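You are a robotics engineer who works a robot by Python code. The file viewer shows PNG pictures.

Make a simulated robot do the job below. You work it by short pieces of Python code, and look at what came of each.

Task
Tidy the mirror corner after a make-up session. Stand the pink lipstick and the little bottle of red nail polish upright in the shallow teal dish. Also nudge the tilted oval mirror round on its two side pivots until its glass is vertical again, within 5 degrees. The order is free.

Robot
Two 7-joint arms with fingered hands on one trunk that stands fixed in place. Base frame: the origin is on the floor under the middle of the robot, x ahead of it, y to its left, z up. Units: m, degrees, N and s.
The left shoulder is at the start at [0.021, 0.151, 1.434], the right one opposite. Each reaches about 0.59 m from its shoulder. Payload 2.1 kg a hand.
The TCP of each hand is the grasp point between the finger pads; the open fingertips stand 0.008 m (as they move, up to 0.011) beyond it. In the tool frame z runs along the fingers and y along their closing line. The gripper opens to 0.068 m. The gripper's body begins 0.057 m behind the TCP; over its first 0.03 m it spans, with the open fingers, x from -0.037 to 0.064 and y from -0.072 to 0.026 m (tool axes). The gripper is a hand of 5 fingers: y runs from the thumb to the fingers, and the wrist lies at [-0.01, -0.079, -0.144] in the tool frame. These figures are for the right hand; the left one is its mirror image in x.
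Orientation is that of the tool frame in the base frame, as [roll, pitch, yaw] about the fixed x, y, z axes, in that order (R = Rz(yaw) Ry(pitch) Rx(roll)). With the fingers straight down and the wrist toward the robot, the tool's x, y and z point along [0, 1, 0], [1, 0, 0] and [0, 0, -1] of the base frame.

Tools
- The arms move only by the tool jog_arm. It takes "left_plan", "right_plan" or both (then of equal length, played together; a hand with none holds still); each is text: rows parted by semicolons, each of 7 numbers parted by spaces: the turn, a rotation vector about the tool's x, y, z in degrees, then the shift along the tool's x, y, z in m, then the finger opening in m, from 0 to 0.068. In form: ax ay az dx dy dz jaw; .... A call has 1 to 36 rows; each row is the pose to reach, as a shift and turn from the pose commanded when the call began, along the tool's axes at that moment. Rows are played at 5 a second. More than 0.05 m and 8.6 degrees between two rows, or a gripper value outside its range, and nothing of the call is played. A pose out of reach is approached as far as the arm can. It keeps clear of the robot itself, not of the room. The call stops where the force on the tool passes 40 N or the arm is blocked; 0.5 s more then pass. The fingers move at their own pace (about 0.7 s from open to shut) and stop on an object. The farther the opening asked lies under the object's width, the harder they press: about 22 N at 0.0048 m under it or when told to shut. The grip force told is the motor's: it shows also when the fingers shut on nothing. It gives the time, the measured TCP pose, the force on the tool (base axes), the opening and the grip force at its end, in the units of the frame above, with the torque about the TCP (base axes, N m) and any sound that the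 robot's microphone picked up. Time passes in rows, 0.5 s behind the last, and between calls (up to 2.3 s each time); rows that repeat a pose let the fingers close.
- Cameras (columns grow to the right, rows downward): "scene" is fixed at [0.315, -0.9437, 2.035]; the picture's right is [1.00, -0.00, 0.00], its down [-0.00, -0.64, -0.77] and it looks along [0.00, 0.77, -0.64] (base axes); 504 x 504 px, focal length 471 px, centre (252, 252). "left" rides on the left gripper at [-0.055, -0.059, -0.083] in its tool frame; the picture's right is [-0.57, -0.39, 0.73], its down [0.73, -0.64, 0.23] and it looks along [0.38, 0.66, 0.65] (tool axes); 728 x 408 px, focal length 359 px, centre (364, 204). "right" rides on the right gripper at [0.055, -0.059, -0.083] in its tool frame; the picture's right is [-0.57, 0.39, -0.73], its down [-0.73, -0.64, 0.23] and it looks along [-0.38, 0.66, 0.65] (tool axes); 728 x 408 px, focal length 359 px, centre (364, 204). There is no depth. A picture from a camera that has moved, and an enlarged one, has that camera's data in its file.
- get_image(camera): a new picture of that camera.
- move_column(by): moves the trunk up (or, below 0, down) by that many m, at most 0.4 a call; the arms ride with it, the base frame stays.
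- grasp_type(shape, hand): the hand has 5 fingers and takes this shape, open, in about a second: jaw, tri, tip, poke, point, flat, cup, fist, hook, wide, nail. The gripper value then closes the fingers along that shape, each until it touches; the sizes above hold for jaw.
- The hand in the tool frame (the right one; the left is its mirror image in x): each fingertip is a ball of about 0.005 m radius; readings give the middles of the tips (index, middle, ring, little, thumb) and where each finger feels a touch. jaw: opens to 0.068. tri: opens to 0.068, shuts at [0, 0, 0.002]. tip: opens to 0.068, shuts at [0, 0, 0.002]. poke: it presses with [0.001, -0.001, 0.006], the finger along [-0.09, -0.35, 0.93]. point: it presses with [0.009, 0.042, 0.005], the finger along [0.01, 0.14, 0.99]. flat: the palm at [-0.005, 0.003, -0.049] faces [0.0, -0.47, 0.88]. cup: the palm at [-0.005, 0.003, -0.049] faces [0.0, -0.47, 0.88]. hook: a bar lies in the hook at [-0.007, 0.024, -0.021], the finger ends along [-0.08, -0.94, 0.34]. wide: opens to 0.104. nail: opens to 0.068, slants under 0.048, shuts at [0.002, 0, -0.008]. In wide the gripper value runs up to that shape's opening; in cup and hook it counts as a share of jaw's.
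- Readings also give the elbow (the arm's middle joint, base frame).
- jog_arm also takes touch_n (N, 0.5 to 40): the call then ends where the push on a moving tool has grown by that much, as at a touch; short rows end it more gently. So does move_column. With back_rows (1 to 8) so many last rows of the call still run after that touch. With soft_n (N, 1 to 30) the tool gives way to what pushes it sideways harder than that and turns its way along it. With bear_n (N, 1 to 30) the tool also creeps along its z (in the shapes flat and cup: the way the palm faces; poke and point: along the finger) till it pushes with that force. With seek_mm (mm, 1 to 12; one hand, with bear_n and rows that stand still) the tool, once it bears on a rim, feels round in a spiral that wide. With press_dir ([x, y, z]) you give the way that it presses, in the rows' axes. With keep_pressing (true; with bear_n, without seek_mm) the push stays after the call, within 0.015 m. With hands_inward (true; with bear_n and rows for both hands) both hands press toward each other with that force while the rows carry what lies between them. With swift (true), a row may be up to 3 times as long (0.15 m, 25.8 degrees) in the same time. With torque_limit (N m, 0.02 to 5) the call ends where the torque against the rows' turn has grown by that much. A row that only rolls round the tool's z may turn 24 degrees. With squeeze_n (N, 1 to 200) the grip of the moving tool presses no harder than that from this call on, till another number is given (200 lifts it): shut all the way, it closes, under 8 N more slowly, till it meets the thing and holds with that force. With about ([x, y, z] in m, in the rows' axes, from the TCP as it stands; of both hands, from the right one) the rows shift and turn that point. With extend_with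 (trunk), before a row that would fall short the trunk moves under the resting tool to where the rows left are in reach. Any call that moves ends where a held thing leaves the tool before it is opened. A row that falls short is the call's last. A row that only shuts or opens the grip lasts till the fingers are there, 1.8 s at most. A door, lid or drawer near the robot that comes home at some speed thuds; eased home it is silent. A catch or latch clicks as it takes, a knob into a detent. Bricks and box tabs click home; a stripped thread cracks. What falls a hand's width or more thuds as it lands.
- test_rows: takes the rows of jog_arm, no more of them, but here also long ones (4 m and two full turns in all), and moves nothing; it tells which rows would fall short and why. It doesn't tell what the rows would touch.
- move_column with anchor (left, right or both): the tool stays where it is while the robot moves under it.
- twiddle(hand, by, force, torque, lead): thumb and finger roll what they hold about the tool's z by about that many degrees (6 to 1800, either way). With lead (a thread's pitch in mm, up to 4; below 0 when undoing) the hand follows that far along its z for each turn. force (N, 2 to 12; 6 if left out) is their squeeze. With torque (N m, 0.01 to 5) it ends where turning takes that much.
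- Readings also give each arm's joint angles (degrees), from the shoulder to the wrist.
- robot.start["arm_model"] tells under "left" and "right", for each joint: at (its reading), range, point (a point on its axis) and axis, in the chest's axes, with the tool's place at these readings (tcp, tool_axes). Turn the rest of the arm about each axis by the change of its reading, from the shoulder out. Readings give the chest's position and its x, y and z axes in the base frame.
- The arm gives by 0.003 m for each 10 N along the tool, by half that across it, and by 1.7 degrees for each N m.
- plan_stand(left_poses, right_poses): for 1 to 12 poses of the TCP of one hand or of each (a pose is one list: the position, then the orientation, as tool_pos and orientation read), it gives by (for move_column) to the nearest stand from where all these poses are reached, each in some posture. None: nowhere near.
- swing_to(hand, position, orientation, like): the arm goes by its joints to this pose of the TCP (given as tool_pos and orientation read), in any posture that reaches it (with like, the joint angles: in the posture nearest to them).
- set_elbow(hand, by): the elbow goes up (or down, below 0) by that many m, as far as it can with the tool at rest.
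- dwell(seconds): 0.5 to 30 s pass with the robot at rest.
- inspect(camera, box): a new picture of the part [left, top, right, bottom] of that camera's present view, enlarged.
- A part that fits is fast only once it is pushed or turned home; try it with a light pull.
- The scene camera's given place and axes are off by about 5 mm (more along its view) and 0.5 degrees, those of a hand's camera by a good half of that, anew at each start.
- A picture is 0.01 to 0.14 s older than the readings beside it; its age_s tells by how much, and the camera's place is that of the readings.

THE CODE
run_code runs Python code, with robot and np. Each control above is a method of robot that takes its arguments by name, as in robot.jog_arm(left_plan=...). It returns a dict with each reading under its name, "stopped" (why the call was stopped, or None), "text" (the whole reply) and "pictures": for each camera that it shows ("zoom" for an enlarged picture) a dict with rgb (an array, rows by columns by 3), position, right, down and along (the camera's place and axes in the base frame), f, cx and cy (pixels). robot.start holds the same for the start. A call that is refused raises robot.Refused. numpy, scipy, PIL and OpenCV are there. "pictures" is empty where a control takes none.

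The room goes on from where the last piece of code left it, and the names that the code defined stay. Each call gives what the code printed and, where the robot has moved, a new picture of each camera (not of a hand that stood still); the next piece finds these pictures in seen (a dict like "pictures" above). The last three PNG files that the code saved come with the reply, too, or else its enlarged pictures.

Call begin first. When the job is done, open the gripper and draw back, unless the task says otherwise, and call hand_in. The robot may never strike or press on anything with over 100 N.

Request:
begin()

```text
The code runs in /workdir/runs/start0.
t: 0.0
left_tool_pos: [0.3274, 0.2406, 1.5863]
left_orientation: [180.0, 0.1, 90.0]
left_ft_force: [-0.2, 0.3, 0.0]
left_wrist_torque: [-0.01, -0.01, -0.01]
left_width: 0.0676
left_grip_force: 0.1
left_shape: jaw
left_fingertips: [[-0.0037, 0.0378, 0.0024], [0.0077, 0.0393, 0.0035], [0.018, 0.0393, -0.0002], [0.028, 0.0372, -0.0119], [-0.0009, -0.0391, 0.001]]
left_joint angles: [131.0, 42.9, -64.7, 63.6, 79.3, -115.8, 18.8]
left_elbow: [0.1472, 0.2857, 1.5561]
right_tool_pos: [0.3747, -0.0027, 1.5812]
right_orientation: [179.9, 0.0, 89.8]
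right_ft_force: [-0.3, -0.4, -0.1]
right_wrist_torque: [-0.02, 0.01, 0.01]
right_width: 0.0682
right_grip_force: 0.0
right_shape: jaw
right_fingertips: [[0.0043, 0.038, 0.0021], [-0.0068, 0.0396, 0.003], [-0.0182, 0.0394, -0.0001], [-0.0287, 0.0373, -0.0119], [0.0001, -0.039, 0.0008]]
right_joint angles: [135.1, -6.2, -77.7, 27.0, -96.8, 101.9, -146.5]
right_elbow: [0.1698, -0.1055, 1.5883]
trunk travel left (down, up): [-0.672, 0.231]
chest position: [0.0071, 0.0016, 1.4342]
chest axes: [[0.9999, -0.0002, -0.01], [0.0002, 1.0, -0.0016], [0.01, 0.0016, 0.9999]]
at 0 s; pictures: scene, right, left
```

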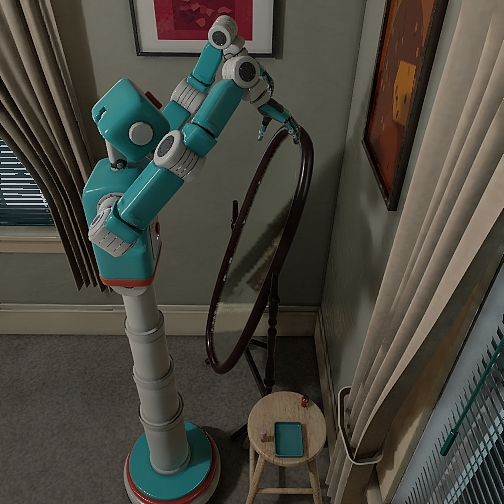

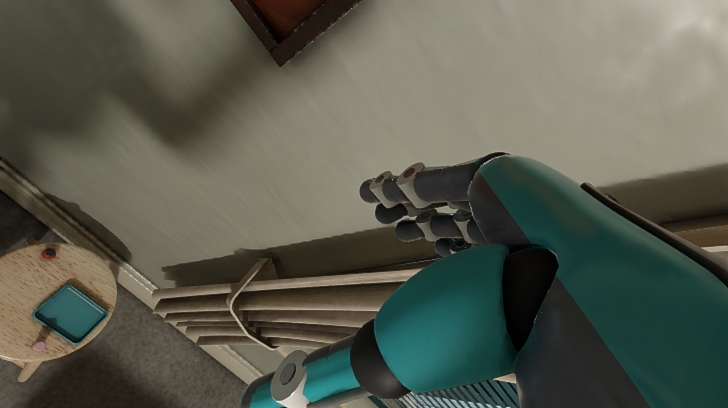

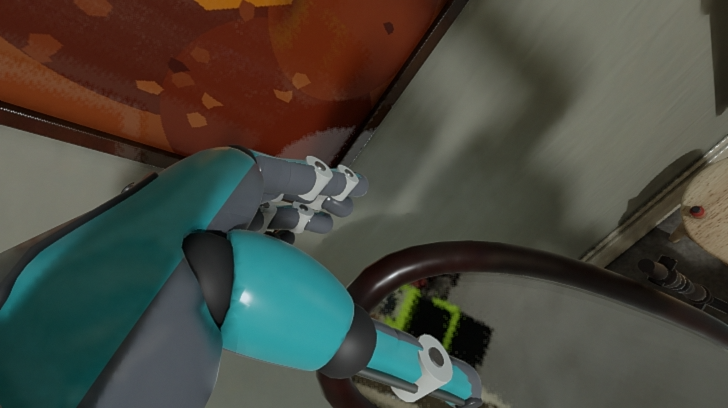

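```python
import numpy as np, json
from PIL import Image
print(robot.start.keys())
print(robot.start['arm_model'])
for k,p in robot.start['pictures'].items():
    print(k,{a:b for a,b in p.items() if a!='rgb'})
a=robot.inspect(camera='scene',box=[235,375,345,485])
b=robot.inspect(camera='scene',box=[130,110,420,400])
c=robot.inspect(camera='right',box=[0,230,160,390])
print(a['text'])
for n,r in zip('abc',(a,b,c)):
    p=r['pictures']['zoom']; Image.fromarray(p['rgb']).save(n+'.png'); print({a:b for a,b in p.items() if a!='rgb'},p['rgb'].shape)
```

```text
dict_keys(['stopped', 'text', 't', 'left_tool_pos', 'left_orientation', 'left_ft_force', 'left_wrist_torque', 'left_width', 'left_grip_force', 'left_shape', 'left_fingertips', 'left_joint angles', 'left_elbow', 'right_tool_pos', 'right_orientation', 'right_ft_force', 'right_wrist_torque', 'right_width', 'right_grip_force', 'right_shape', 'right_fingertips', 'right_joint angles', 'right_elbow', 'trunk travel left (down, up)', 'chest position', 'chest axes', 'pictures', 'arm_model'])
{'left': {'at': [130.97, 42.94, -64.69, 63.58, 79.31, -115.77, 18.77], 'range': [[-66.0, 170.0], [-23.0, 147.0], [-147.0, 147.0], [2.0, 144.0], [-164.0, 164.0], [-115.0, 115.0], [-172.0, 172.0]], 'point': [[0.0147, 0.0894, 0.0004], [0.0147, 0.1485, 0.0005], [0.0508, 0.1931, 0.0321], [0.1396, 0.2803, 0.1244], [0.1764, 0.2845, 0.183], [0.2324, 0.2446, 0.3016], [0.266, 0.2447, 0.2581]], 'axis': [[0.0, -1.0, -0.0016], [-0.6584, -0.0012, 0.7527], [-0.551, -0.6804, -0.4831], [0.8144, -0.3121, -0.4892], [-0.4082, 0.291, -0.8653], [-0.2542, -0.9466, -0.1985], [-0.612, -0.0015, 0.7908]], 'slides': [False, False, False, False, False, False, False], 'tcp': [0.3135, 0.2349, 0.1588], 'tool_axes': [[-0.0003, 1.0, 0.0016], [0.9999, 0.0003, 0.0129], [0.0129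, 0.0016, -0.9999]]}, 'right': {'at': [135.1, -6.24, -77.72, 26.99, -96.83, 101.9, -146.51], 'range': [[-66.0, 170.0], [-23.0, 147.0], [-147.0, 147.0], [2.0, 144.0], [-164.0, 164.0], [-115.0, 115.0], [-172.0, 172.0]], 'point': [[0.0147, -0.094, 0.0001], [0.0147, -0.1532, 0.0], [0.0605, -0.1461, 0.0463], [0.1616, -0.1051, 0.1563], [0.2083, -0.0911, 0.2056], [0.2797, -0.0176, 0.2966], [0.3134, -0.0175, 0.2532]], 'axis': [[0.0, -1.0, -0.0016], [0.711, 0.0012, -0.7032], [0.6991, 0.1075, 0.7069], [-0.6784, -0.2126, 0.7032], [0.5204, 0.5366, 0.6642], [-0.4342, 0.8361, -0.3353], [0.6122, 0.0008, -0.7907]], 'slides': [False, False, False, False, False, False, False], 'tcp': [0.3608, -0.0074, 0.1539], 'tool_axes': [[0.0025, 1.0, 0.003], [0.9999, -0.0026, 0.013], [0.013, 0.003, -0.9999]]}}
scene {'position': array([ 0.315 , -0.9437,  2.035 ]), 'right': array([ 1.    , -0.0045,  0.    ]), 'down': array([-0.0029, -0.6399, -0.7685]), 'along': array([ 0.0034,  0.7685, -0.6399]), 'f': 470.8, 'cx': 252.0, 'cy': 252.0, 'age_s': 0.098}
right {'position': array([0.3166, 0.0529, 1.6661]), 'right': array([ 0.3863, -0.5669,  0.7277]), 'down': array([-0.6424, -0.7314, -0.2288]), 'along': array([ 0.6619, -0.3791, -0.6467]), 'f': 359.1, 'cx': 364.0, 'cy': 204.0, 'age_s': 0.047}
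left {'position': array([0.2693, 0.1847, 1.6682]), 'right': array([-0.3869, -0.5666, -0.7275]), 'down': array([-0.6395,  0.7333, -0.231 ]), 'along': array([ 0.6643,  0.3759, -0.646 ]), 'f': 359.1, 'cx': 364.0, 'cy': 204.0, 'age_s': 0.022}
4.58 times; it has an f, cx and cy of its own
{'position': array([ 0.315 , -0.9437,  2.035 ]), 'right': array([ 1.    , -0.0045,  0.    ]), 'down': array([-0.0029, -0.6399, -0.7685]), 'along': array([ 0.0034,  0.7685, -0.6399]), 'f': 2157.2, 'cx': 77.9, 'cy': -563.6, 'age_s': 0.098} (504, 504, 3)
{'position': array([ 0.315 , -0.9437,  2.035 ]), 'right': array([ 1.    , -0.0045,  0.    ]), 'down': array([-0.0029, -0.6399, -0.7685]), 'along': array([ 0.0034,  0.7685, -0.6399]), 'f': 818.2, 'cx': 212.0, 'cy': 246.8, 'age_s': 0.098} (504, 504, 3)
{'position': array([0.3166, 0.0529, 1.6661]), 'right': array([ 0.3863, -0.5669,  0.7277]), 'down': array([-0.6424, -0.7314, -0.2288]), 'along': array([ 0.6619, -0.3791, -0.6467]), 'f': 915.7, 'cx': 928.2, 'cy': -66.3, 'age_s': 0.047} (408, 728, 3)
at 0 s; pictures: a.png, b.png, c.png
```

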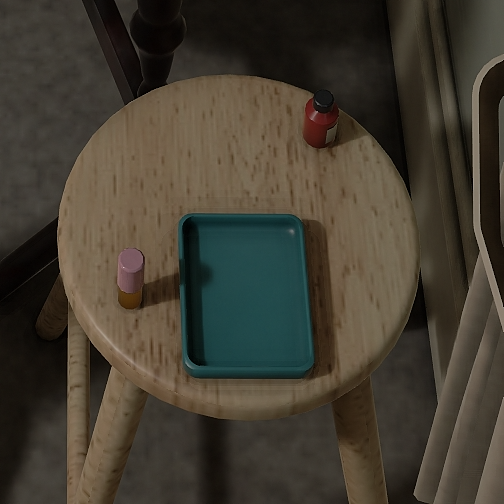

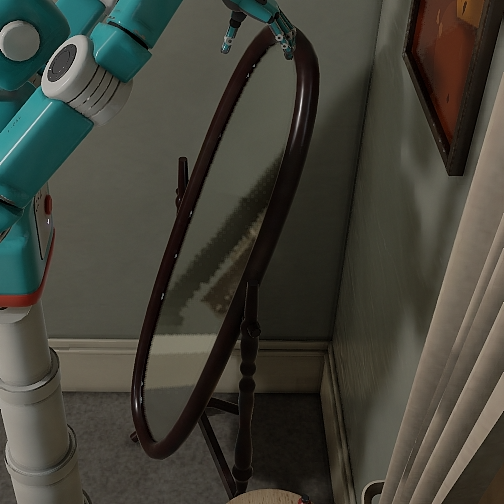

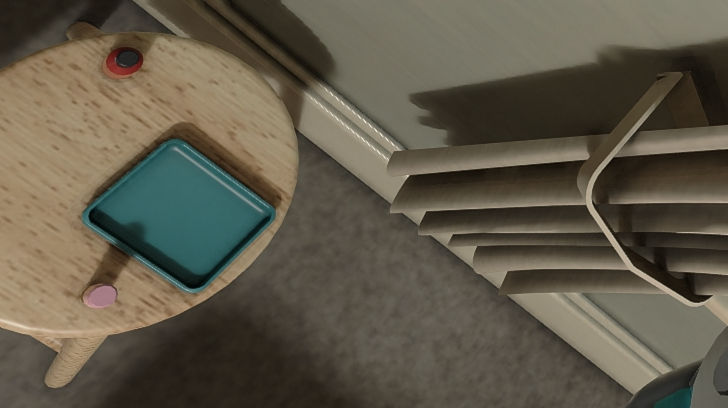

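```python
from scipy.spatial.transform import Rotation as Rot
import cv2
np.set_printoptions(precision=4,suppress=True)
def ray(p,u,v):
    d=np.array(p['along'])+np.array(p['right'])*(u-p['cx'])/p['f']+np.array(p['down'])*(v-p['cy'])/p['f']
    return np.array(p['position']),d/np.linalg.norm(d)
def tri(*obs):
    A=np.zeros((3,3));bb=np.zeros(3);rs=[ray(*o) for o in obs]
    for o,d in rs:
        M=np.eye(3)-np.outer(d,d);A+=M;bb+=M@o
    x=np.linalg.solve(A,bb)
    return x,[round(float(np.linalg.norm(np.cross(x-o,d))),4) for o,d in rs]
def atz(p,u,v,z):
    o,d=ray(p,u,v);return o+d*(z-o[2])/d[2]
def proj(p,X):
    X=np.array(X)-p['position']
    z=X@p['along']
    return np.stack([p['cx']+p['f']*(X@p['right'])/z,p['cy']+p['f']*(X@p['down'])/z],-1)
def zoom(cam,box,name=None):
    p=robot.inspect(camera=cam,box=box)['pictures']['zoom']
    if name: Image.fromarray(p['rgb']).save(name+'.png')
    return p
A0=a['pictures']['zoom'];B0=b['pictures']['zoom'];C0=c['pictures']['zoom']
S0=robot.start['pictures']
print('lip top',tri((A0,131,258),(C0,102,296)))
print('pol top',tri((A0,324,98),(C0,128,58)))
for n,(u,v),(uu,vv) in [('fl',(182,215),(84,215)),('fr',(302,215),(175,141)),('nr',(313,368),(275,214)),('nl',(186,368),(195,292))]:
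    print(n,tri((A0,u,v),(C0,uu,vv)))
D0=zoom('left',[600,130,728,330],'a')
E0=zoom('scene',[190,180,310,300],'b')
F0=zoom('scene',[185,280,325,420],'c')
```

```text
lip top (array([ 0.3628, -0.0787,  0.4978]), [0.0034, 0.0034])
pol top (array([0.5253, 0.0679, 0.487 ]), [0.0041, 0.0041])
fl (array([ 0.4067, -0.018 ,  0.4554]), [0.0045, 0.0045])
fr (array([ 0.4996, -0.0202,  0.4582]), [0.002, 0.002])
nr (array([ 0.4995, -0.1423,  0.452 ]), [0.0034, 0.0034])
nl (array([ 0.405 , -0.1418,  0.4516]), [0.0048, 0.0048])
at 0 s; pictures: a.png, b.png, c.png
```

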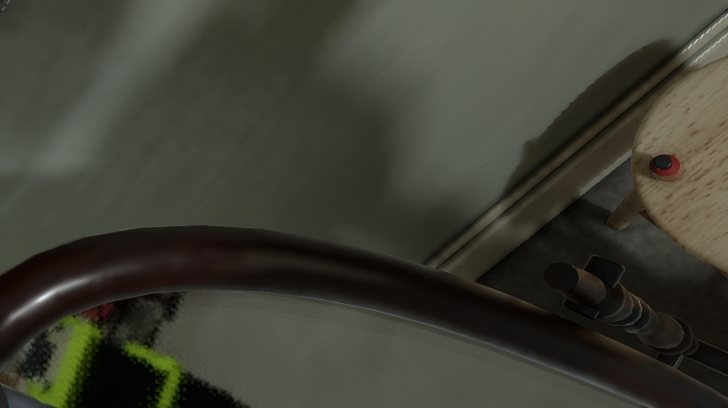

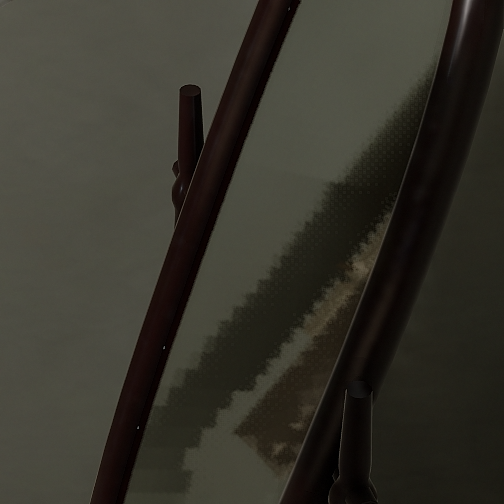

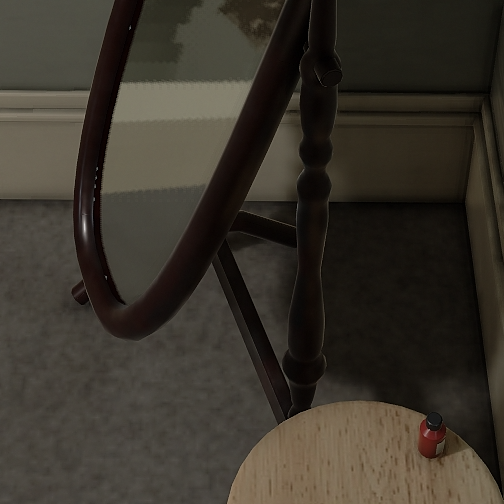

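```python
print('r post top',tri((E0,360,389),(D0,562,275)))
print('pol top',tri((A0,324,98),(C0,128,58),(D0,664,162)))
zt=tri((E0,360,389),(D0,562,275))[0][2]
print('l post top',atz(E0,190,90,zt))
print('pivot r', atz(F0,328,72,zt-0.1))
def bright(p,name,g=0.55,sc=2):
    im=(255*(p['rgb']/255.)**g).astype(np.uint8)
    im=cv2.resize(im,None,fx=sc,fy=sc,interpolation=cv2.INTER_CUBIC)
    Image.fromarray(im).save(name+'.png')
G0=zoom('scene',[180,115,450,385]); bright(G0,'a')
H0=zoom('left',[290,200,728,408]); bright(H0,'b',sc=1.5)
I0=zoom('scene',[200,320,340,460]); bright(I0,'c')
```

```text
r post top (array([0.4025, 0.2137, 0.983 ]), [0.0038, 0.0038])
pol top (array([0.5268, 0.0647, 0.4942]), [0.0067, 0.0037, 0.0057])
l post top [0.2548 0.6369 0.983 ]
pivot r [0.4021 0.1839 0.883 ]
at 0 s; pictures: a.png, b.png, c.png
```

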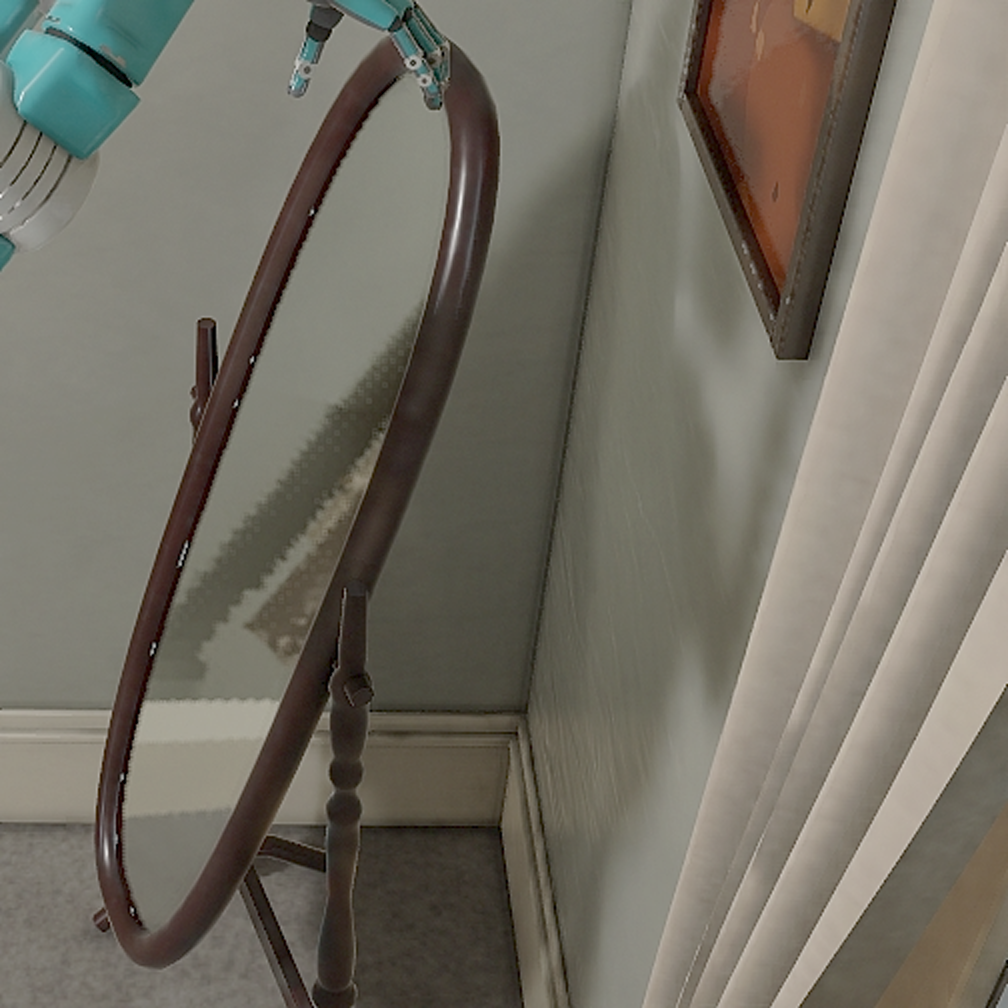

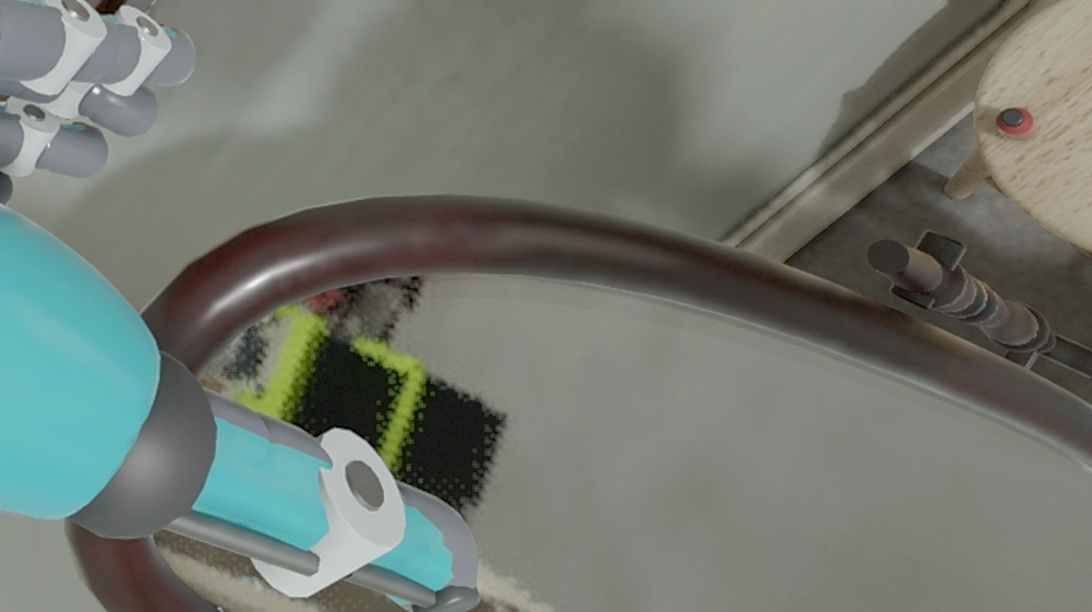

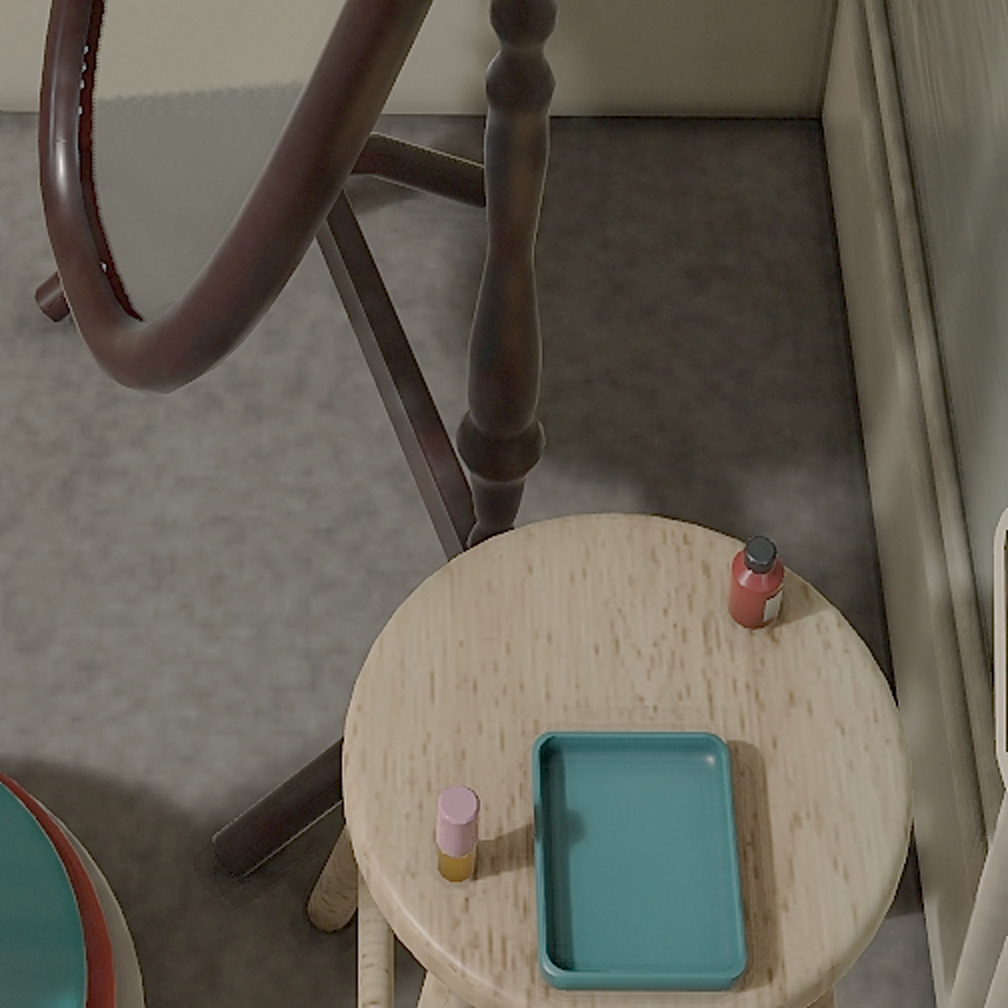

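```python
from scipy.optimize import least_squares
def ring(x,n=720):
    cx,cy,cz,a,b,yaw,tilt,r=x[:8]
    ax=np.array([-np.sin(yaw),np.cos(yaw),0]); back=np.array([np.cos(yaw),np.sin(yaw),0])
    up=np.cos(tilt)*np.array([0,0,1])+np.sin(tilt)*back
    t=np.linspace(0,2*np.pi,n)
    return np.array([cx,cy,cz])+np.outer(a*np.cos(t),ax)+np.outer(b*np.sin(t),up)
def raydist(P,o,d):
    q=P-o; q=q-np.outer(q@d,d)
    s=q[1:]-q[:-1]; t=np.clip(-(q[:-1]*s).sum(1)/((s*s).sum(1)+1e-18),0,1)
    return np.linalg.norm(q[:-1]+s*t[:,None],axis=1).min()
sil_scene=[(499,150),(487,250),(460,350),(425,460),(392,545),(312,745),(270,830),(225,905),(165,968),(115,945),(95,860),(103,770),(125,655),(160,535),(215,380),(262,255),(310,135),(350,65),(480,75)]
sil_left=[(200,255),(300,208),(450,195),(600,213),(750,250),(1000,345),(67,535),(85,590)]
obs=[ray(G0,u/2,v/2) for u,v in sil_scene]+[ray(H0,u/1.5,v/1.5) for u,v in sil_left]
def res(x):
    P=ring(x)
    return np.array([raydist(P,o,d)-x[7] for o,d in obs]+[0.3*(x[0]-0.329),0.3*(x[1]-0.425),0.05*(x[5]-0.336),0.5*(x[7]-0.02)])
f=least_squares(res,[0.329,0.425,0.88,0.17,0.5,0.336,0.3,0.02])
print(f.x,np.degrees(f.x[5:7]),f.fun)
M0=f.x.copy()
def overlay(p,Ps,name,g=0.55,sc=2):
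    im=(255*(p['rgb']/255.)**g).astype(np.uint8)
    im=cv2.resize(im,None,fx=sc,fy=sc,interpolation=cv2.INTER_CUBIC)
    for P,col in Ps:
        P=np.atleast_2d(P); P=P[(P-p['position'])@p['along']>0.02]
        for u,v in proj(p,P): cv2.circle(im,(int(u*sc),int(v*sc)),1 if len(P)>20 else 3,col,-1)
    Image.fromarray(im).save(name+'.png')
overlay(G0,[(ring(M0),(255,255,0))],'a'); overlay(S0['left'],[(ring(M0),(255,255,0))],'b',sc=1.5)
P=ring(M0,13);print(P)
```

```text
[0.3123 0.4171 0.8471 0.1779 0.568  0.2943 0.3068 0.0289] [16.8604 17.5774] [ 0.003   0.0063  0.0035  0.0009 -0.0029 -0.0023 -0.0017 -0.0003  0.006
 -0.0052  0.0019  0.0036  0.0044  0.0001 -0.0054 -0.0044  0.002   0.0021
 -0.0148 -0.0025  0.0066  0.0068  0.002  -0.0036 -0.0057 -0.0031  0.005
 -0.005  -0.0024 -0.0021  0.0045]
[[0.2607 0.5873 0.8471]
 [0.3497 0.5894 1.1178]
 [0.4287 0.5453 1.3161]
 [0.4765 0.4668 1.3886]
 [0.4803 0.3751 1.3161]
 [0.4391 0.2945 1.1178]
 [0.3639 0.2469 0.8471]
 [0.2749 0.2448 0.5763]
 [0.1959 0.2889 0.3781]
 [0.1481 0.3673 0.3056]
 [0.1443 0.4591 0.3781]
 [0.1855 0.5396 0.5763]
 [0.2607 0.5873 0.8471]]
at 0 s; pictures: a.png, b.png
```

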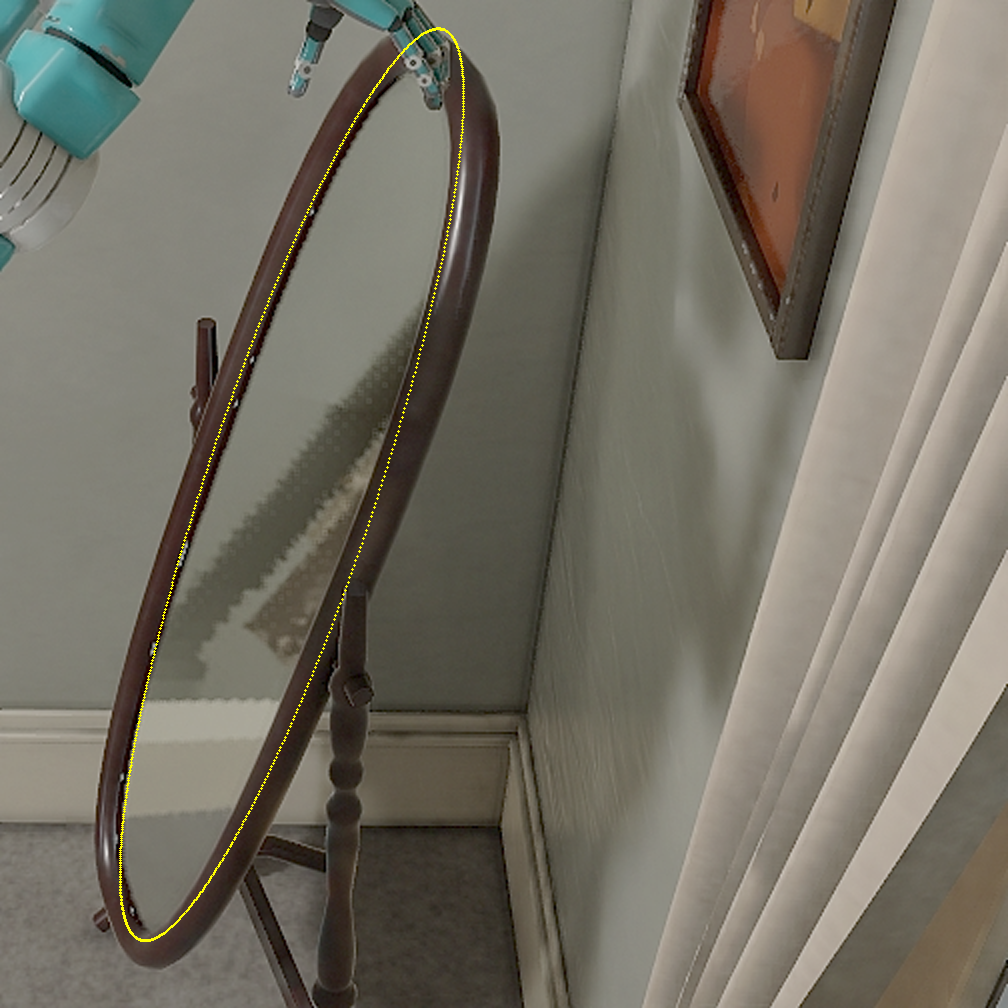

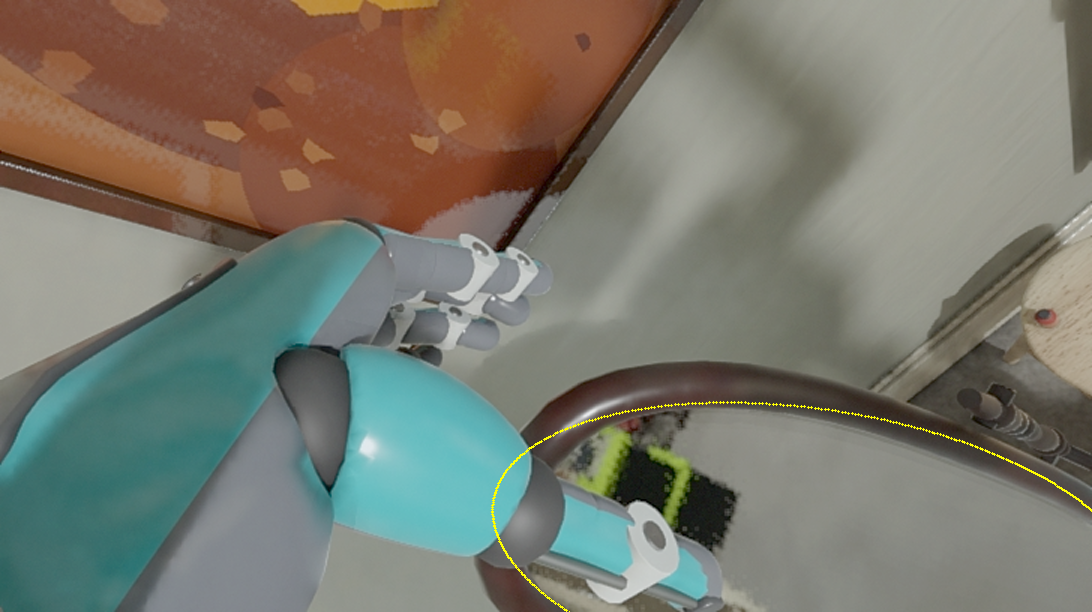

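```python
def ring(x,n=720):
    cx,cy,cz,a,b,yaw,tilt,r=x[:8]
    e=x[8] if len(x)>8 else 2
    ax=np.array([-np.sin(yaw),np.cos(yaw),0]); back=np.array([np.cos(yaw),np.sin(yaw),0])
    up=np.cos(tilt)*np.array([0,0,1])+np.sin(tilt)*back
    t=np.linspace(0,2*np.pi,n)
    c=np.sign(np.cos(t))*np.abs(np.cos(t))**(2/e); s=np.sign(np.sin(t))*np.abs(np.sin(t))**(2/e)
    return np.array([cx,cy,cz])+np.outer(a*c,ax)+np.outer(b*s,up)
in_scene=[(449,170),(438,250),(412,360),(375,465),(338,560),(290,675),(245,785),(200,870),(160,925)]
in_left=[(450,272),(600,287),(750,328),(900,385),(1050,455),(300,302)]
obs=[ray(G0,u/2,v/2) for u,v in sil_scene+in_scene]+[ray(H0,u/1.5,v/1.5) for u,v in sil_left+in_left]
def res(x):
    P=ring(x)
    return np.array([raydist(P,o,d)-x[7] for o,d in obs]+[0.2*(x[0]-0.329),0.2*(x[1]-0.425),0.05*(x[5]-0.336)])
f=least_squares(res,[0.325,0.425,0.85,0.19,0.55,0.32,0.31,0.02,2.4])
print(f.x,np.degrees(f.x[5:7]),f.fun)
M0=f.x.copy()
overlay(G0,[(ring(M0),(255,255,0))],'a'); overlay(S0['left'],[(ring(M0),(255,255,0))],'b',sc=1.5)
print(ring(M0,13))
print('corner',atz(I0,822/2,118/2,0),atz(I0,900/2,750/2,0))
AM=robot.start['arm_model']
def fk(hand,q,chest=None):
    m=AM[hand]; R=np.eye(3); t=np.zeros(3); pts=[]
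    for i in range(7):
        p=np.array(m['point'][i]); ax=np.array(m['axis'][i]); ax=ax/np.linalg.norm(ax)
        pts.append(R@p+t)
        Ri=Rot.from_rotvec(ax*np.radians(q[i]-m['at'][i])).as_matrix()
        t=R@(p-Ri@p)+t; R=R@Ri
    tcp=R@np.array(m['tcp'])+t; Rt=R@np.array(m['tool_axes']).T
    pts=np.array(pts+[tcp])
    if chest is not None:
        cp,ca=chest; C=np.array(ca).T
        pts=pts@C.T+np.array(cp); Rt=C@Rt
    return pts,Rt
st=robot.start
ch=(st['chest position'],st['chest axes'])
for h in ('left','right'):
    print(fk(h,st[h+'_joint angles'],ch)); print(fk(h,[0,0,0,0,0,0,0]))
```

```text
[0.3117 0.4246 0.8413 0.1793 0.5465 0.3068 0.3211 0.0216 2.8054] [17.5788 18.3973] [-0.0022 -0.0017 -0.0026 -0.0009 -0.0011  0.0038  0.0016 -0.0022 -0.0008
  0.0039  0.0006 -0.0036  0.0003  0.0018 -0.0007 -0.0018  0.0017  0.0017
 -0.0063 -0.0001 -0.0011 -0.0036 -0.0022 -0.0014 -0.0005 -0.0024  0.0007
  0.0022  0.0027  0.0021 -0.0007 -0.0015  0.0006  0.0068  0.0004 -0.0003
 -0.0026 -0.0011  0.0015  0.0035  0.0076 -0.002  -0.0035 -0.0001 -0.0015]
[[0.2575 0.5955 0.8413]
 [0.3631 0.6106 1.1577]
 [0.427  0.5759 1.3093]
 [0.4761 0.4767 1.3599]
 [0.4931 0.3673 1.3093]
 [0.4608 0.3021 1.1577]
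 [0.3658 0.2537 0.8413]
 [0.2602 0.2386 0.5249]
 [0.1963 0.2733 0.3733]
 [0.1472 0.3725 0.3227]
 [0.1302 0.4818 0.3733]
 [0.1625 0.5471 0.5249]
 [0.2575 0.5955 0.8413]]
corner [0.6681 0.7657 0.    ] [0.6628 0.2359 0.    ]
(array([[0.0218, 0.091 , 1.4343],
       [0.0218, 0.1501, 1.4343],
       [0.0583, 0.1947, 1.4655],
       [0.148 , 0.2819, 1.5569],
       [0.1854, 0.2862, 1.6151],
       [0.2424, 0.2463, 1.7332],
       [0.2756, 0.2464, 1.6894],
       [0.3221, 0.2365, 1.5896]]), array([[-0.0001,  0.9999,  0.003 ],
       [ 1.    ,  0.0002,  0.0007],
       [ 0.0007,  0.003 , -0.9999]]))
(array([[ 0.0147,  0.0894,  0.0004],
       [ 0.0147,  0.1485,  0.0005],
       [ 0.0149,  0.1486, -0.065 ],
       [ 0.0408,  0.1489, -0.2178],
       [ 0.0157,  0.149 , -0.2824],
       [ 0.0161,  0.1493, -0.4195],
       [ 0.0163,  0.1494, -0.4744],
       [-0.0066,  0.1396, -0.5821]]), array([[ 0.0001,  0.8007, -0.599 ],
       [ 1.    ,  0.0009,  0.0013],
       [ 0.0015, -0.599 , -0.8007]]))
(array([[ 0.0218, -0.0924,  1.4343],
       [ 0.0218, -0.1516,  1.4343],
       [ 0.068 , -0.1445,  1.4801],
       [ 0.1702, -0.1034,  1.5891],
       [ 0.2174, -0.0894,  1.6379],
       [ 0.2898, -0.0158,  1.7281],
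       [ 0.323 , -0.0158,  1.6843],
       [ 0.3694, -0.0057,  1.5846]]), array([[ 0.0027,  0.9999,  0.0027],
       [ 1.    , -0.0027,  0.0024],
       [ 0.0024,  0.0027, -0.9999]]))
(array([[ 0.0147, -0.094 ,  0.0001],
       [ 0.0147, -0.1532,  0.    ],
       [ 0.0149, -0.153 , -0.0655],
       [ 0.0408, -0.1529, -0.2183],
       [ 0.0158, -0.1528, -0.2829],
       [ 0.0163, -0.1525, -0.42  ],
       [ 0.0165, -0.1524, -0.4749],
       [-0.0065, -0.1423, -0.5825]]), array([[-0.    ,  0.8008, -0.5989],
       [ 1.    ,  0.0009,  0.0013],
       [ 0.0016, -0.5989, -0.8008]]))
at 0 s; pictures: a.png, b.png
```

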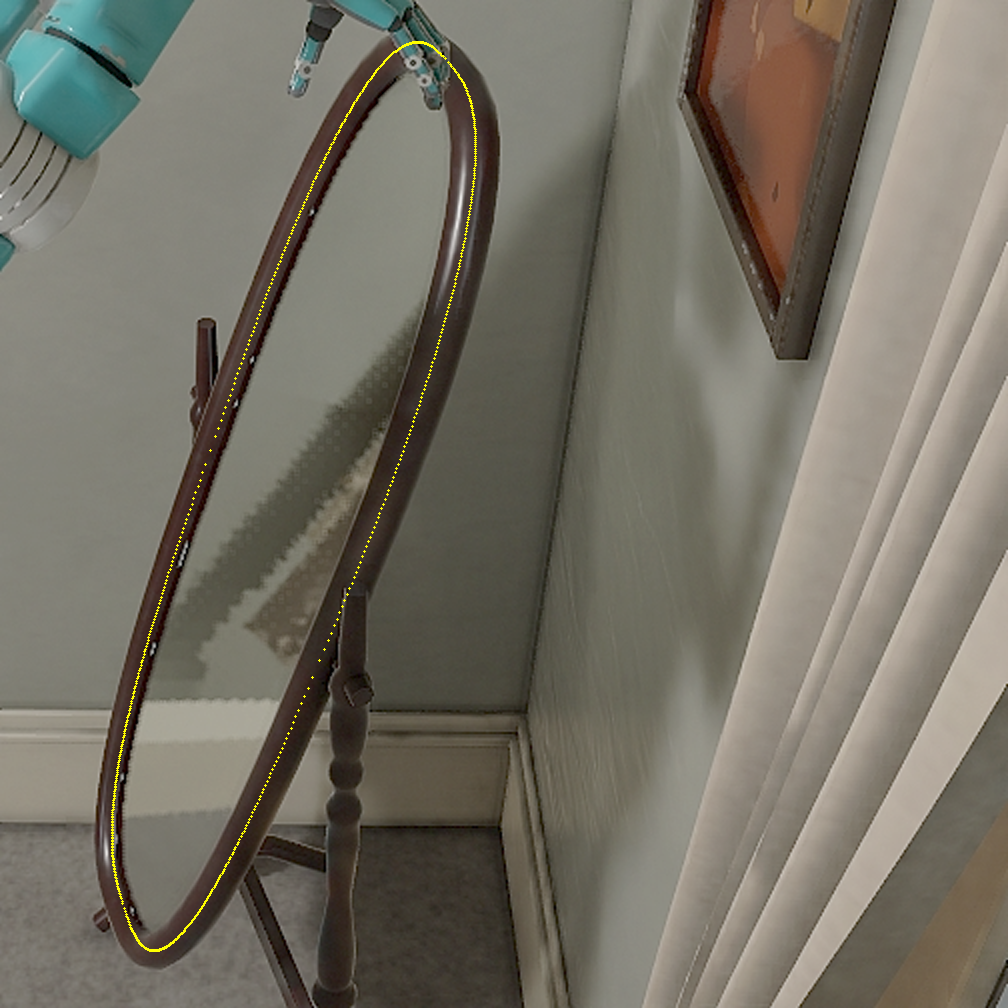

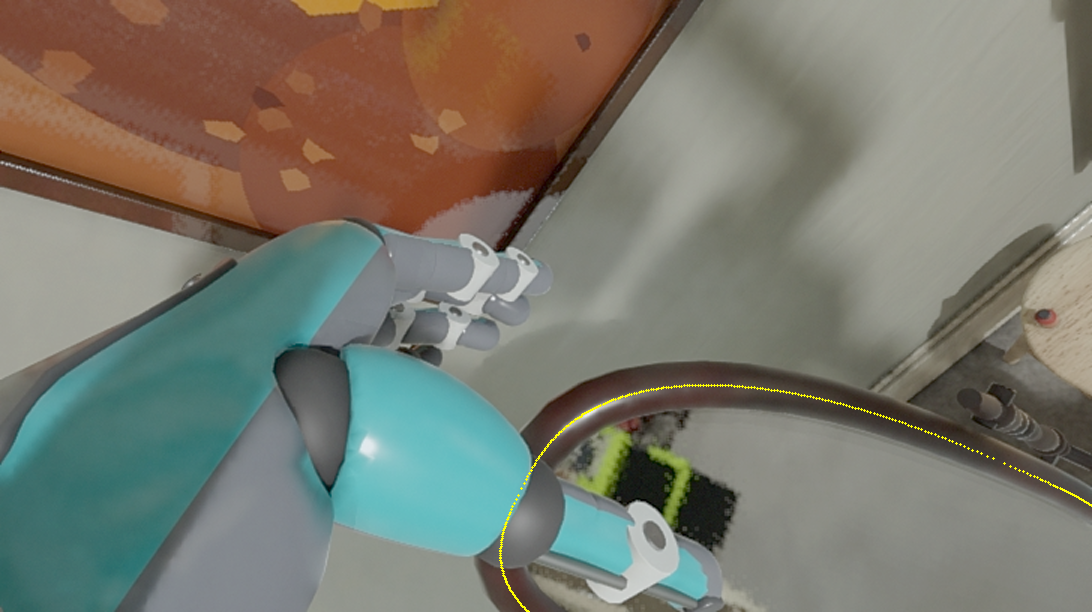

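```python
def eul(R): return Rot.from_matrix(R).as_euler('xyz',degrees=True).tolist()
def mat(e): return Rot.from_euler('xyz',e,degrees=True).as_matrix()
def Rz(a): return Rot.from_euler('z',a,degrees=True).as_matrix()
def Ry(a): return Rot.from_euler('y',a,degrees=True).as_matrix()
def Rx(a): return Rot.from_euler('x',a,degrees=True).as_matrix()
def side(hand,yaw,pitch,roll=0):
    # tool z forward (yaw), pitched down; y horizontal (fingers on the outer side)
    s=1 if hand=='left' else -1
    z=np.array([1,0,0.]);y=np.array([0,s,0.]);x=np.cross(y,z)
    return Rz(yaw)@Ry(pitch)@Rx(roll)@np.stack([x,y,z],1)
for hand in ('left','right'):
  for nm,P in (('pol',[0.526,0.066,0.47]),('lip',[0.363,-0.079,0.48]),('dish',[0.45,-0.06,0.48])):
    for pitch in (20,40,70):
        s=1 if hand=='left' else -1
        az=np.degrees(np.arctan2(P[1]-0.15*s,P[0]-0.02))
        R=side(hand,az-s*28,pitch)
        try:
            r=robot.plan_stand(**{hand+'_poses':[P+eul(R)]})
            print(hand,nm,pitch,r['text'][:200])
        except robot.Refused as e: print('ref',e)
```

```text
left pol 20 by: None
left pol 40 by: None
left pol 70 by: None
left lip 20 by: -0.6
left lip 40 by: -0.6
left lip 70 by: -0.6
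left dish 20 by: None
left dish 40 by: -0.6
left dish 70 by: None
right pol 20 by: None
right pol 40 by: None
right pol 70 by: None
right lip 20 by: -0.6
right lip 40 by: -0.6
right lip 70 by: -0.6
right dish 20 by: -0.6
right dish 40 by: -0.6
right dish 70 by: -0.6
at 0 s; pictures: scene
```

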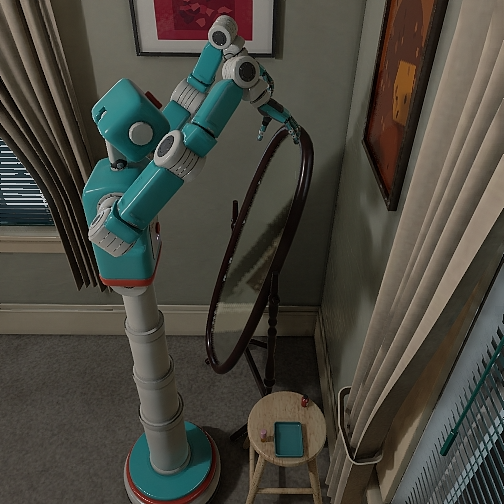

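```python
import time
def aligned(hand,dirv,roll):
    # hand axis (wrist->TCP) along dirv, rolled about it
    s=1 if hand=='left' else -1
    h=np.array([-0.01*s,0.079,0.144]);h/=np.linalg.norm(h)
    d=np.array(dirv,float);d/=np.linalg.norm(d)
    R0=side(hand,0,0); v=R0@h
    az0=np.degrees(np.arctan2(v[1],v[0])); R0=Rz(-az0)@R0; v=R0@h
    R0=Ry(np.degrees(np.arcsin(v[2])))@R0
    return Rz(np.degrees(np.arctan2(d[1],d[0])))@Ry(-np.degrees(np.arcsin(d[2])))@Rx(roll)@R0
t0=time.time()
for hand in ('left','right'):
    s=1 if hand=='left' else -1
    for x in (0.49,0.51,0.526,0.545,0.57):
        P=np.array([x,0.066,0.475])
        R=aligned(hand,P-np.array([0.022,0.15*s,0.762]),0)
        r=robot.plan_stand(**{hand+'_poses':[P.tolist()+eul(R)]})
        print(hand,x,np.linalg.norm(P-np.array([0.022,0.15*s,0.762])).round(3),r['text'][:200],round(time.time()-t0,1))
```

```text
left 0.49 0.555 by: -0.6 0.1
left 0.51 0.572 by: -0.6 0.2
left 0.526 0.586 by: None 0.3
left 0.545 0.602 by: None 0.4
left 0.57 0.624 by: None 0.5
right 0.49 0.59 by: None 0.6
right 0.51 0.606 by: None 0.7
right 0.526 0.619 by: None 0.8
right 0.545 0.634 by: None 0.9
right 0.57 0.655 by: None 1.0
at 0 s; pictures: scene
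```

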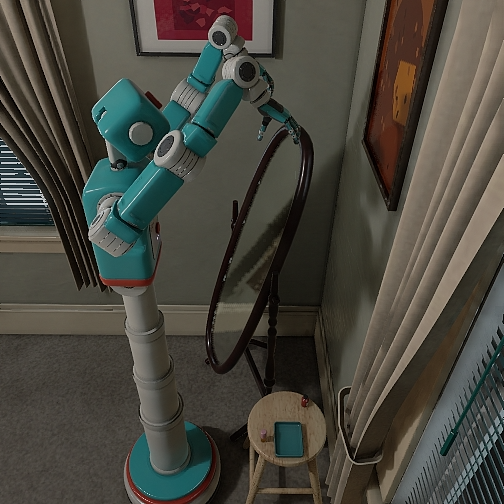

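```python
def ik(hand,P,R,chest,q0,w=0.002):
    rg=np.array(AM[hand]['range'])
    q0=np.clip(np.array(q0,float),rg[:,0]+1,rg[:,1]-1)
    def r(q):
        p,Rt=fk(hand,q,chest)
        return np.r_[(p[-1]-P)*10,Rot.from_matrix(Rt@R.T).as_rotvec()*2,w*np.radians(q-q0)]
    f=least_squares(r,q0,bounds=(rg[:,0],rg[:,1]),x_scale=30)
    return f.x,np.linalg.norm(f.fun[:3])/10,np.degrees(np.linalg.norm(f.fun[3:6])/2)
def chest_at(z): return ([0.0071,0.0016,z],st['chest axes'])
def iks(hand,P,R,chest,n=25,seed=0):
    rng=np.random.default_rng(seed); rg=np.array(AM[hand]['range']); out=[]
    for i in range(n):
        q,e,a=ik(hand,np.array(P),R,chest,rng.uniform(rg[:,0],rg[:,1]))
        if e<0.002 and a<1: out.append(q)
    return out
def frame(z,y):
    z=np.array(z,float);z/=np.linalg.norm(z);y=np.array(y,float);y-=z*(y@z);y/=np.linalg.norm(y)
    return np.stack([np.cross(y,z),y,z],1)
yaw=M0[5]; back=np.array([np.cos(yaw),np.sin(yaw),0]); axm=np.array([-np.sin(yaw),np.cos(yaw),0])
Rpush=frame(back*np.cos(0.15)+np.array([0,0,-np.sin(0.15)]),[0,0,-1])
for nm,R in (('palmup',Rpush),('side',side('left',5,30))):
  for P in ([0.15,0.235,0.48],[0.335,0.29,0.45]):
    print(nm,P)
    for q in iks('left',P,R,chest_at(0.78),10):
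        print(q.round(0),fk('left',q,chest_at(0.78))[0][3].round(3))
```

```text
palmup [0.15, 0.235, 0.48]
[ -57.  -14.   19.  136. -164.   34.  -10.] [-0.146  0.107  0.645]
[ -53.  -23.   25.  136. -154.   38.  -27.] [-0.13   0.075  0.64 ]
[  5.  74. -93. 136. -40. -82. -59.] [0.027 0.353 0.696]
[-53. -23.  25. 136.  26. -38. 153.] [-0.13   0.075  0.64 ]
palmup [0.335, 0.29, 0.45]
[ 24.  62. -69.  98.  -3. -46. -84.] [0.08  0.333 0.672]
side [0.15, 0.235, 0.48]
[ -3.  58. -84. 126. 133. 115.  22.] [0.016 0.322 0.643]
[-55. -23.  13. 126. -86. -19. 163.] [-0.132  0.07   0.645]
[  -3.   58.  -84.  126.  -47. -115. -158.] [0.016 0.322 0.643]
[  -3.   58.  -84.  126.  -47. -115. -158.] [0.016 0.322 0.643]
side [0.335, 0.29, 0.45]
[ 37.  52. -92.  90. 164.  83.  22.] [0.114 0.306 0.656]
[ 71. -17. 147.  91.  50. -53. -74.] [0.217 0.101 0.691]
[ -4.  -9.  23.  90. -57. -28. 127.] [0.03  0.126 0.562]
[  71.  -17.  147.   91. -130.   53.  106.] [0.217 0.101 0.691]
[  41.   52.  -97.   90.  -14.  -83. -156.] [0.12  0.306 0.66 ]
[  34.   52.  -87.   90.  -18.  -82. -161.] [0.109 0.306 0.652]
[  6. -23.  44.  90. 137.  14. -86.] [0.06  0.081 0.575]
at 0 s; pictures: none, as the robot has not moved
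```

```python
def pick(hand,P,R,chest,qpref,n=12):
    sols=[]
    rng=np.random.default_rng(1); rg=np.array(AM[hand]['range'])
    for i in range(n):
        q0=np.array(qpref,float) if i==0 else rng.uniform(rg[:,0],rg[:,1])
        def r(q):
            p,Rt=fk(hand,q,chest)
            m=np.maximum(0,20-np.minimum(q-rg[:,0],rg[:,1]-q))
            return np.r_[(p[-1]-P)*100,Rot.from_matrix(Rt@R.T).as_rotvec()*20,0.05*np.radians(q-qpref)*np.array([1,1,1,0,.3,.3,.3]),0.003*m]
        f=least_squares(r,np.clip(q0,rg[:,0]+1,rg[:,1]-1),bounds=(rg[:,0],rg[:,1]),x_scale=30)
        if np.linalg.norm(f.fun[:6])<0.2 and not any(np.abs(f.x-s[1]).max()<8 for s in sols): sols.append((f.cost,f.x))
    return [s[1] for s in sorted(sols,key=lambda s:s[0])]
qp=[10,25,-30,90,0,0,0]
for nm,R in (('palmup',Rpush),('side',side('left',5,30))):
  for P in ([0.15,0.235,0.48],[0.335,0.29,0.45]):
    print(nm,P)
    for q in pick('left',P,R,chest_at(0.85),qp,8): print(q.round(0),fk('left',q,chest_at(0.85))[0][3].round(3))
print('polish')
P=np.array([0.515,0.066,0.475]);R=aligned('left',P-np.array([0.022,0.15,0.762]),0)
for q in pick('left',P,R,chest_at(0.762),qp,8): print(q.round(0))
print('right')
for P in ([0.28,-0.17,0.60],[0.363,-0.079,0.48],[0.45,-0.10,0.48]):
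  for q in pick('right',P,side('right',30,30),chest_at(0.762),[10,25,30,90,0,0,0],8): print(P,q.round(0))
```

```text
palmup [0.15, 0.235, 0.48]
[-30.  55. -49. 114. -48. -60. -67.] [-0.036  0.318  0.72 ]
[ -47.  -15.   22.  114. -152.   22.  -27.] [-0.12   0.102  0.689]
palmup [0.335, 0.29, 0.45]
[   4.   39.  -36.   73.  -13.  -31. -105.] [0.055 0.275 0.672]
[   9.  -12.   47.   73. -164.   33.  -44.] [0.072 0.125 0.638]
side [0.15, 0.235, 0.48]
[-34.  33. -38. 101. 112.  80.  16.] [-0.07   0.257  0.681]
[ -18.   44.  -63.  101.  -55.  -95. -156.] [-0.023  0.284  0.682]
side [0.335, 0.29, 0.45]
[  4.  20. -24.  59. 118.  50.   6.] [0.058 0.217 0.644]
[  19.  -19.   67.   59.  147.  -13. -108.] [0.101 0.101 0.651]
polish
[ 43.  -1. -25.  40. -15. -27. 122.]
[  71.    7. -125.   40. -164.   27.   15.]
[ 73. -23. 132.  40.  15. -13. -58.]
[  73.  -23.  134.   40. -164.   13.  119.]
right
[0.363, -0.079, 0.48] [ -8.  -5. -15. 104. -45. -39. 112.]
[0.45, -0.1, 0.48] [ 14.  -6.  -7.  79. -38. -32. 108.]
at 0 s; pictures: none, as the robot has not moved
```

```python
def armpts(hand,q,chest):
    p,R=fk(hand,q,chest); s=1 if hand=='right' else -1
    L=[]
    for a_,b_,r in ((p[1],p[3],0.055),(p[3],p[5],0.05),(p[5],p[6],0.04)):
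        for t in np.linspace(0,1,6): L.append(np.r_[a_+(b_-a_)*t,r])
    for v,r in (([0.055*s,-0.059,-0.083],0.025),([-0.01*s,-0.02,-0.065],0.04),([-0.01*s,0.04,-0.02],0.025),([0,-0.04,-0.01],0.015)):
        L.append(np.r_[p[-1]+R@np.array(v),r])
    return np.array(L)
def mirror_pts(x):
    P=ring(x,120); c=np.array(x[:3])
    return np.vstack([c+(P-c)*k for k in (1,.8,.6,.4,.2)])
posts=np.array([[0.4025,0.2137,z] for z in np.arange(0,1,0.02)]+[[0.2548,0.6369,z] for z in np.arange(0,1,0.02)])
def clear(hand,q,chest,x):
    L=armpts(hand,q,chest); O=np.vstack([mirror_pts(x),posts])
    return (np.linalg.norm(L[:,None,:3]-O[None],axis=2)-L[:,3:]-0.023).min()
qL0=np.array(st['left_joint angles']); qL1=pick('left',[0.15,0.235,0.48],Rpush,chest_at(0.85),qp,4)[0]
for t in np.linspace(0,1,11):
    q=qL0+(qL1-qL0)*t; print(round(t,1),fk('left',q,chest_at(1.434))[0][-1],round(clear('left',q,chest_at(1.434),M0),3),round(clear('left',q,chest_at(1.63),M0),3))
for z in np.arange(1.4,0.8,-0.1): print(z.round(1),clear('left',qL1,chest_at(z),M0).round(3))
```

```text
0.0 [0.3221 0.2365 1.5894] 0.288 0.455
0.1 [0.3723 0.2599 1.5157] 0.201 0.368
0.2 [0.4016 0.2834 1.4373] 0.12 0.282
0.3 [0.4115 0.3043 1.3603] 0.053 0.201
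0.4 [0.4052 0.3201 1.289 ] 0.011 0.131
0.5 [0.3855 0.3284 1.2255] 0.005 0.087
0.6 [0.355  0.3278 1.1712] 0.023 0.085
0.7 [0.315  0.3175 1.1266] 0.055 0.116
0.8 [0.2667 0.2977 1.0928] 0.103 0.166
0.9 [0.2111 0.2696 1.0713] 0.163 0.227
1.0 [0.15  0.235 1.064] 0.23 0.298
1.4 0.225
1.3 0.194
1.2 0.162
1.1 0.131
1.0 0.1
0.9 0.067
at 0 s; pictures: none, as the robot has not moved
```

```python
def show(r,keys=None):
    print(r['text'])
LAST=robot.move_column(by=0.2); print(LAST['text'])
def chest(r): return (r['chest position'],r['chest axes'])
ch=chest(LAST)
qm=np.array([70,60,-55,110,20,-75,-20.])
for qa,qb in ((np.array(LAST['left_joint angles']),qm),(qm,qL1)):
  for t in np.linspace(0,1,6):
    q=qa+(qb-qa)*t; print(round(t,1),fk('left',q,ch)[0][-1],round(clear('left',q,ch,M0),3))
```

```text
t: 2.8
left_tool_pos: [0.3282, 0.2391, 1.7862]
left_orientation: [-179.9, 0.1, 90.0]
left_ft_force: [-0.7, -0.4, -0.4]
left_wrist_torque: [0.02, -0.03, 0.02]
left_width: 0.0676
left_grip_force: 0.1
left_shape: jaw
left_fingertips: [[-0.0037, 0.0378, 0.0024], [0.0077, 0.0393, 0.0035], [0.018, 0.0393, -0.0002], [0.028, 0.0372, -0.0119], [-0.0009, -0.0391, 0.001]]
left_joint angles: [130.2, 43.0, -64.5, 63.8, 79.2, -115.6, 18.9]
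left_elbow: [0.1439, 0.2833, 1.7574]
right_tool_pos: [0.3759, -0.0029, 1.7811]
right_orientation: [-180.0, 0.1, 89.8]
right_ft_force: [-1.2, -0.2, 0.2]
right_wrist_torque: [-0.03, 0.0, -0.01]
right_width: 0.0682
right_grip_force: 0.1
right_shape: jaw
right_fingertips: [[0.0043, 0.038, 0.0021], [-0.0068, 0.0396, 0.003], [-0.0182, 0.0394, -0.0001], [-0.0287, 0.0373, -0.0119], [0.0001, -0.039, 0.0008]]
right_joint angles: [135.8, -7.1, -82.8, 24.7, -92.0, 100.5, -147.6]
right_elbow: [0.167, -0.0976, 1.7905]
trunk travel left (down, up): [-0.872, 0.031]
chest position: [0.0075, 0.0019, 1.6339]
chest axes: [[1.0, 0.0, -0.0039], [0.0, 1.0, -0.0012], [0.0039, 0.0012, 1.0]]
0.0 [0.3238 0.2368 1.788 ] 0.456
0.2 [0.3669 0.2585 1.7438] 0.405
0.4 [0.3983 0.2778 1.7026] 0.36
0.6 [0.4188 0.2906 1.6668] 0.323
0.8 [0.4298 0.2934 1.6374] 0.292
1.0 [0.4314 0.2837 1.6137] 0.273
0.0 [0.4314 0.2837 1.6137] 0.273
0.2 [0.4205 0.2871 1.5177] 0.186
0.4 [0.3835 0.2838 1.4289] 0.135
0.6 [0.3236 0.2738 1.3536] 0.147
0.8 [0.2448 0.2574 1.2973] 0.208
1.0 [0.1526 0.2355 1.2648] 0.297
at 3 s; pictures: scene, right, left
```

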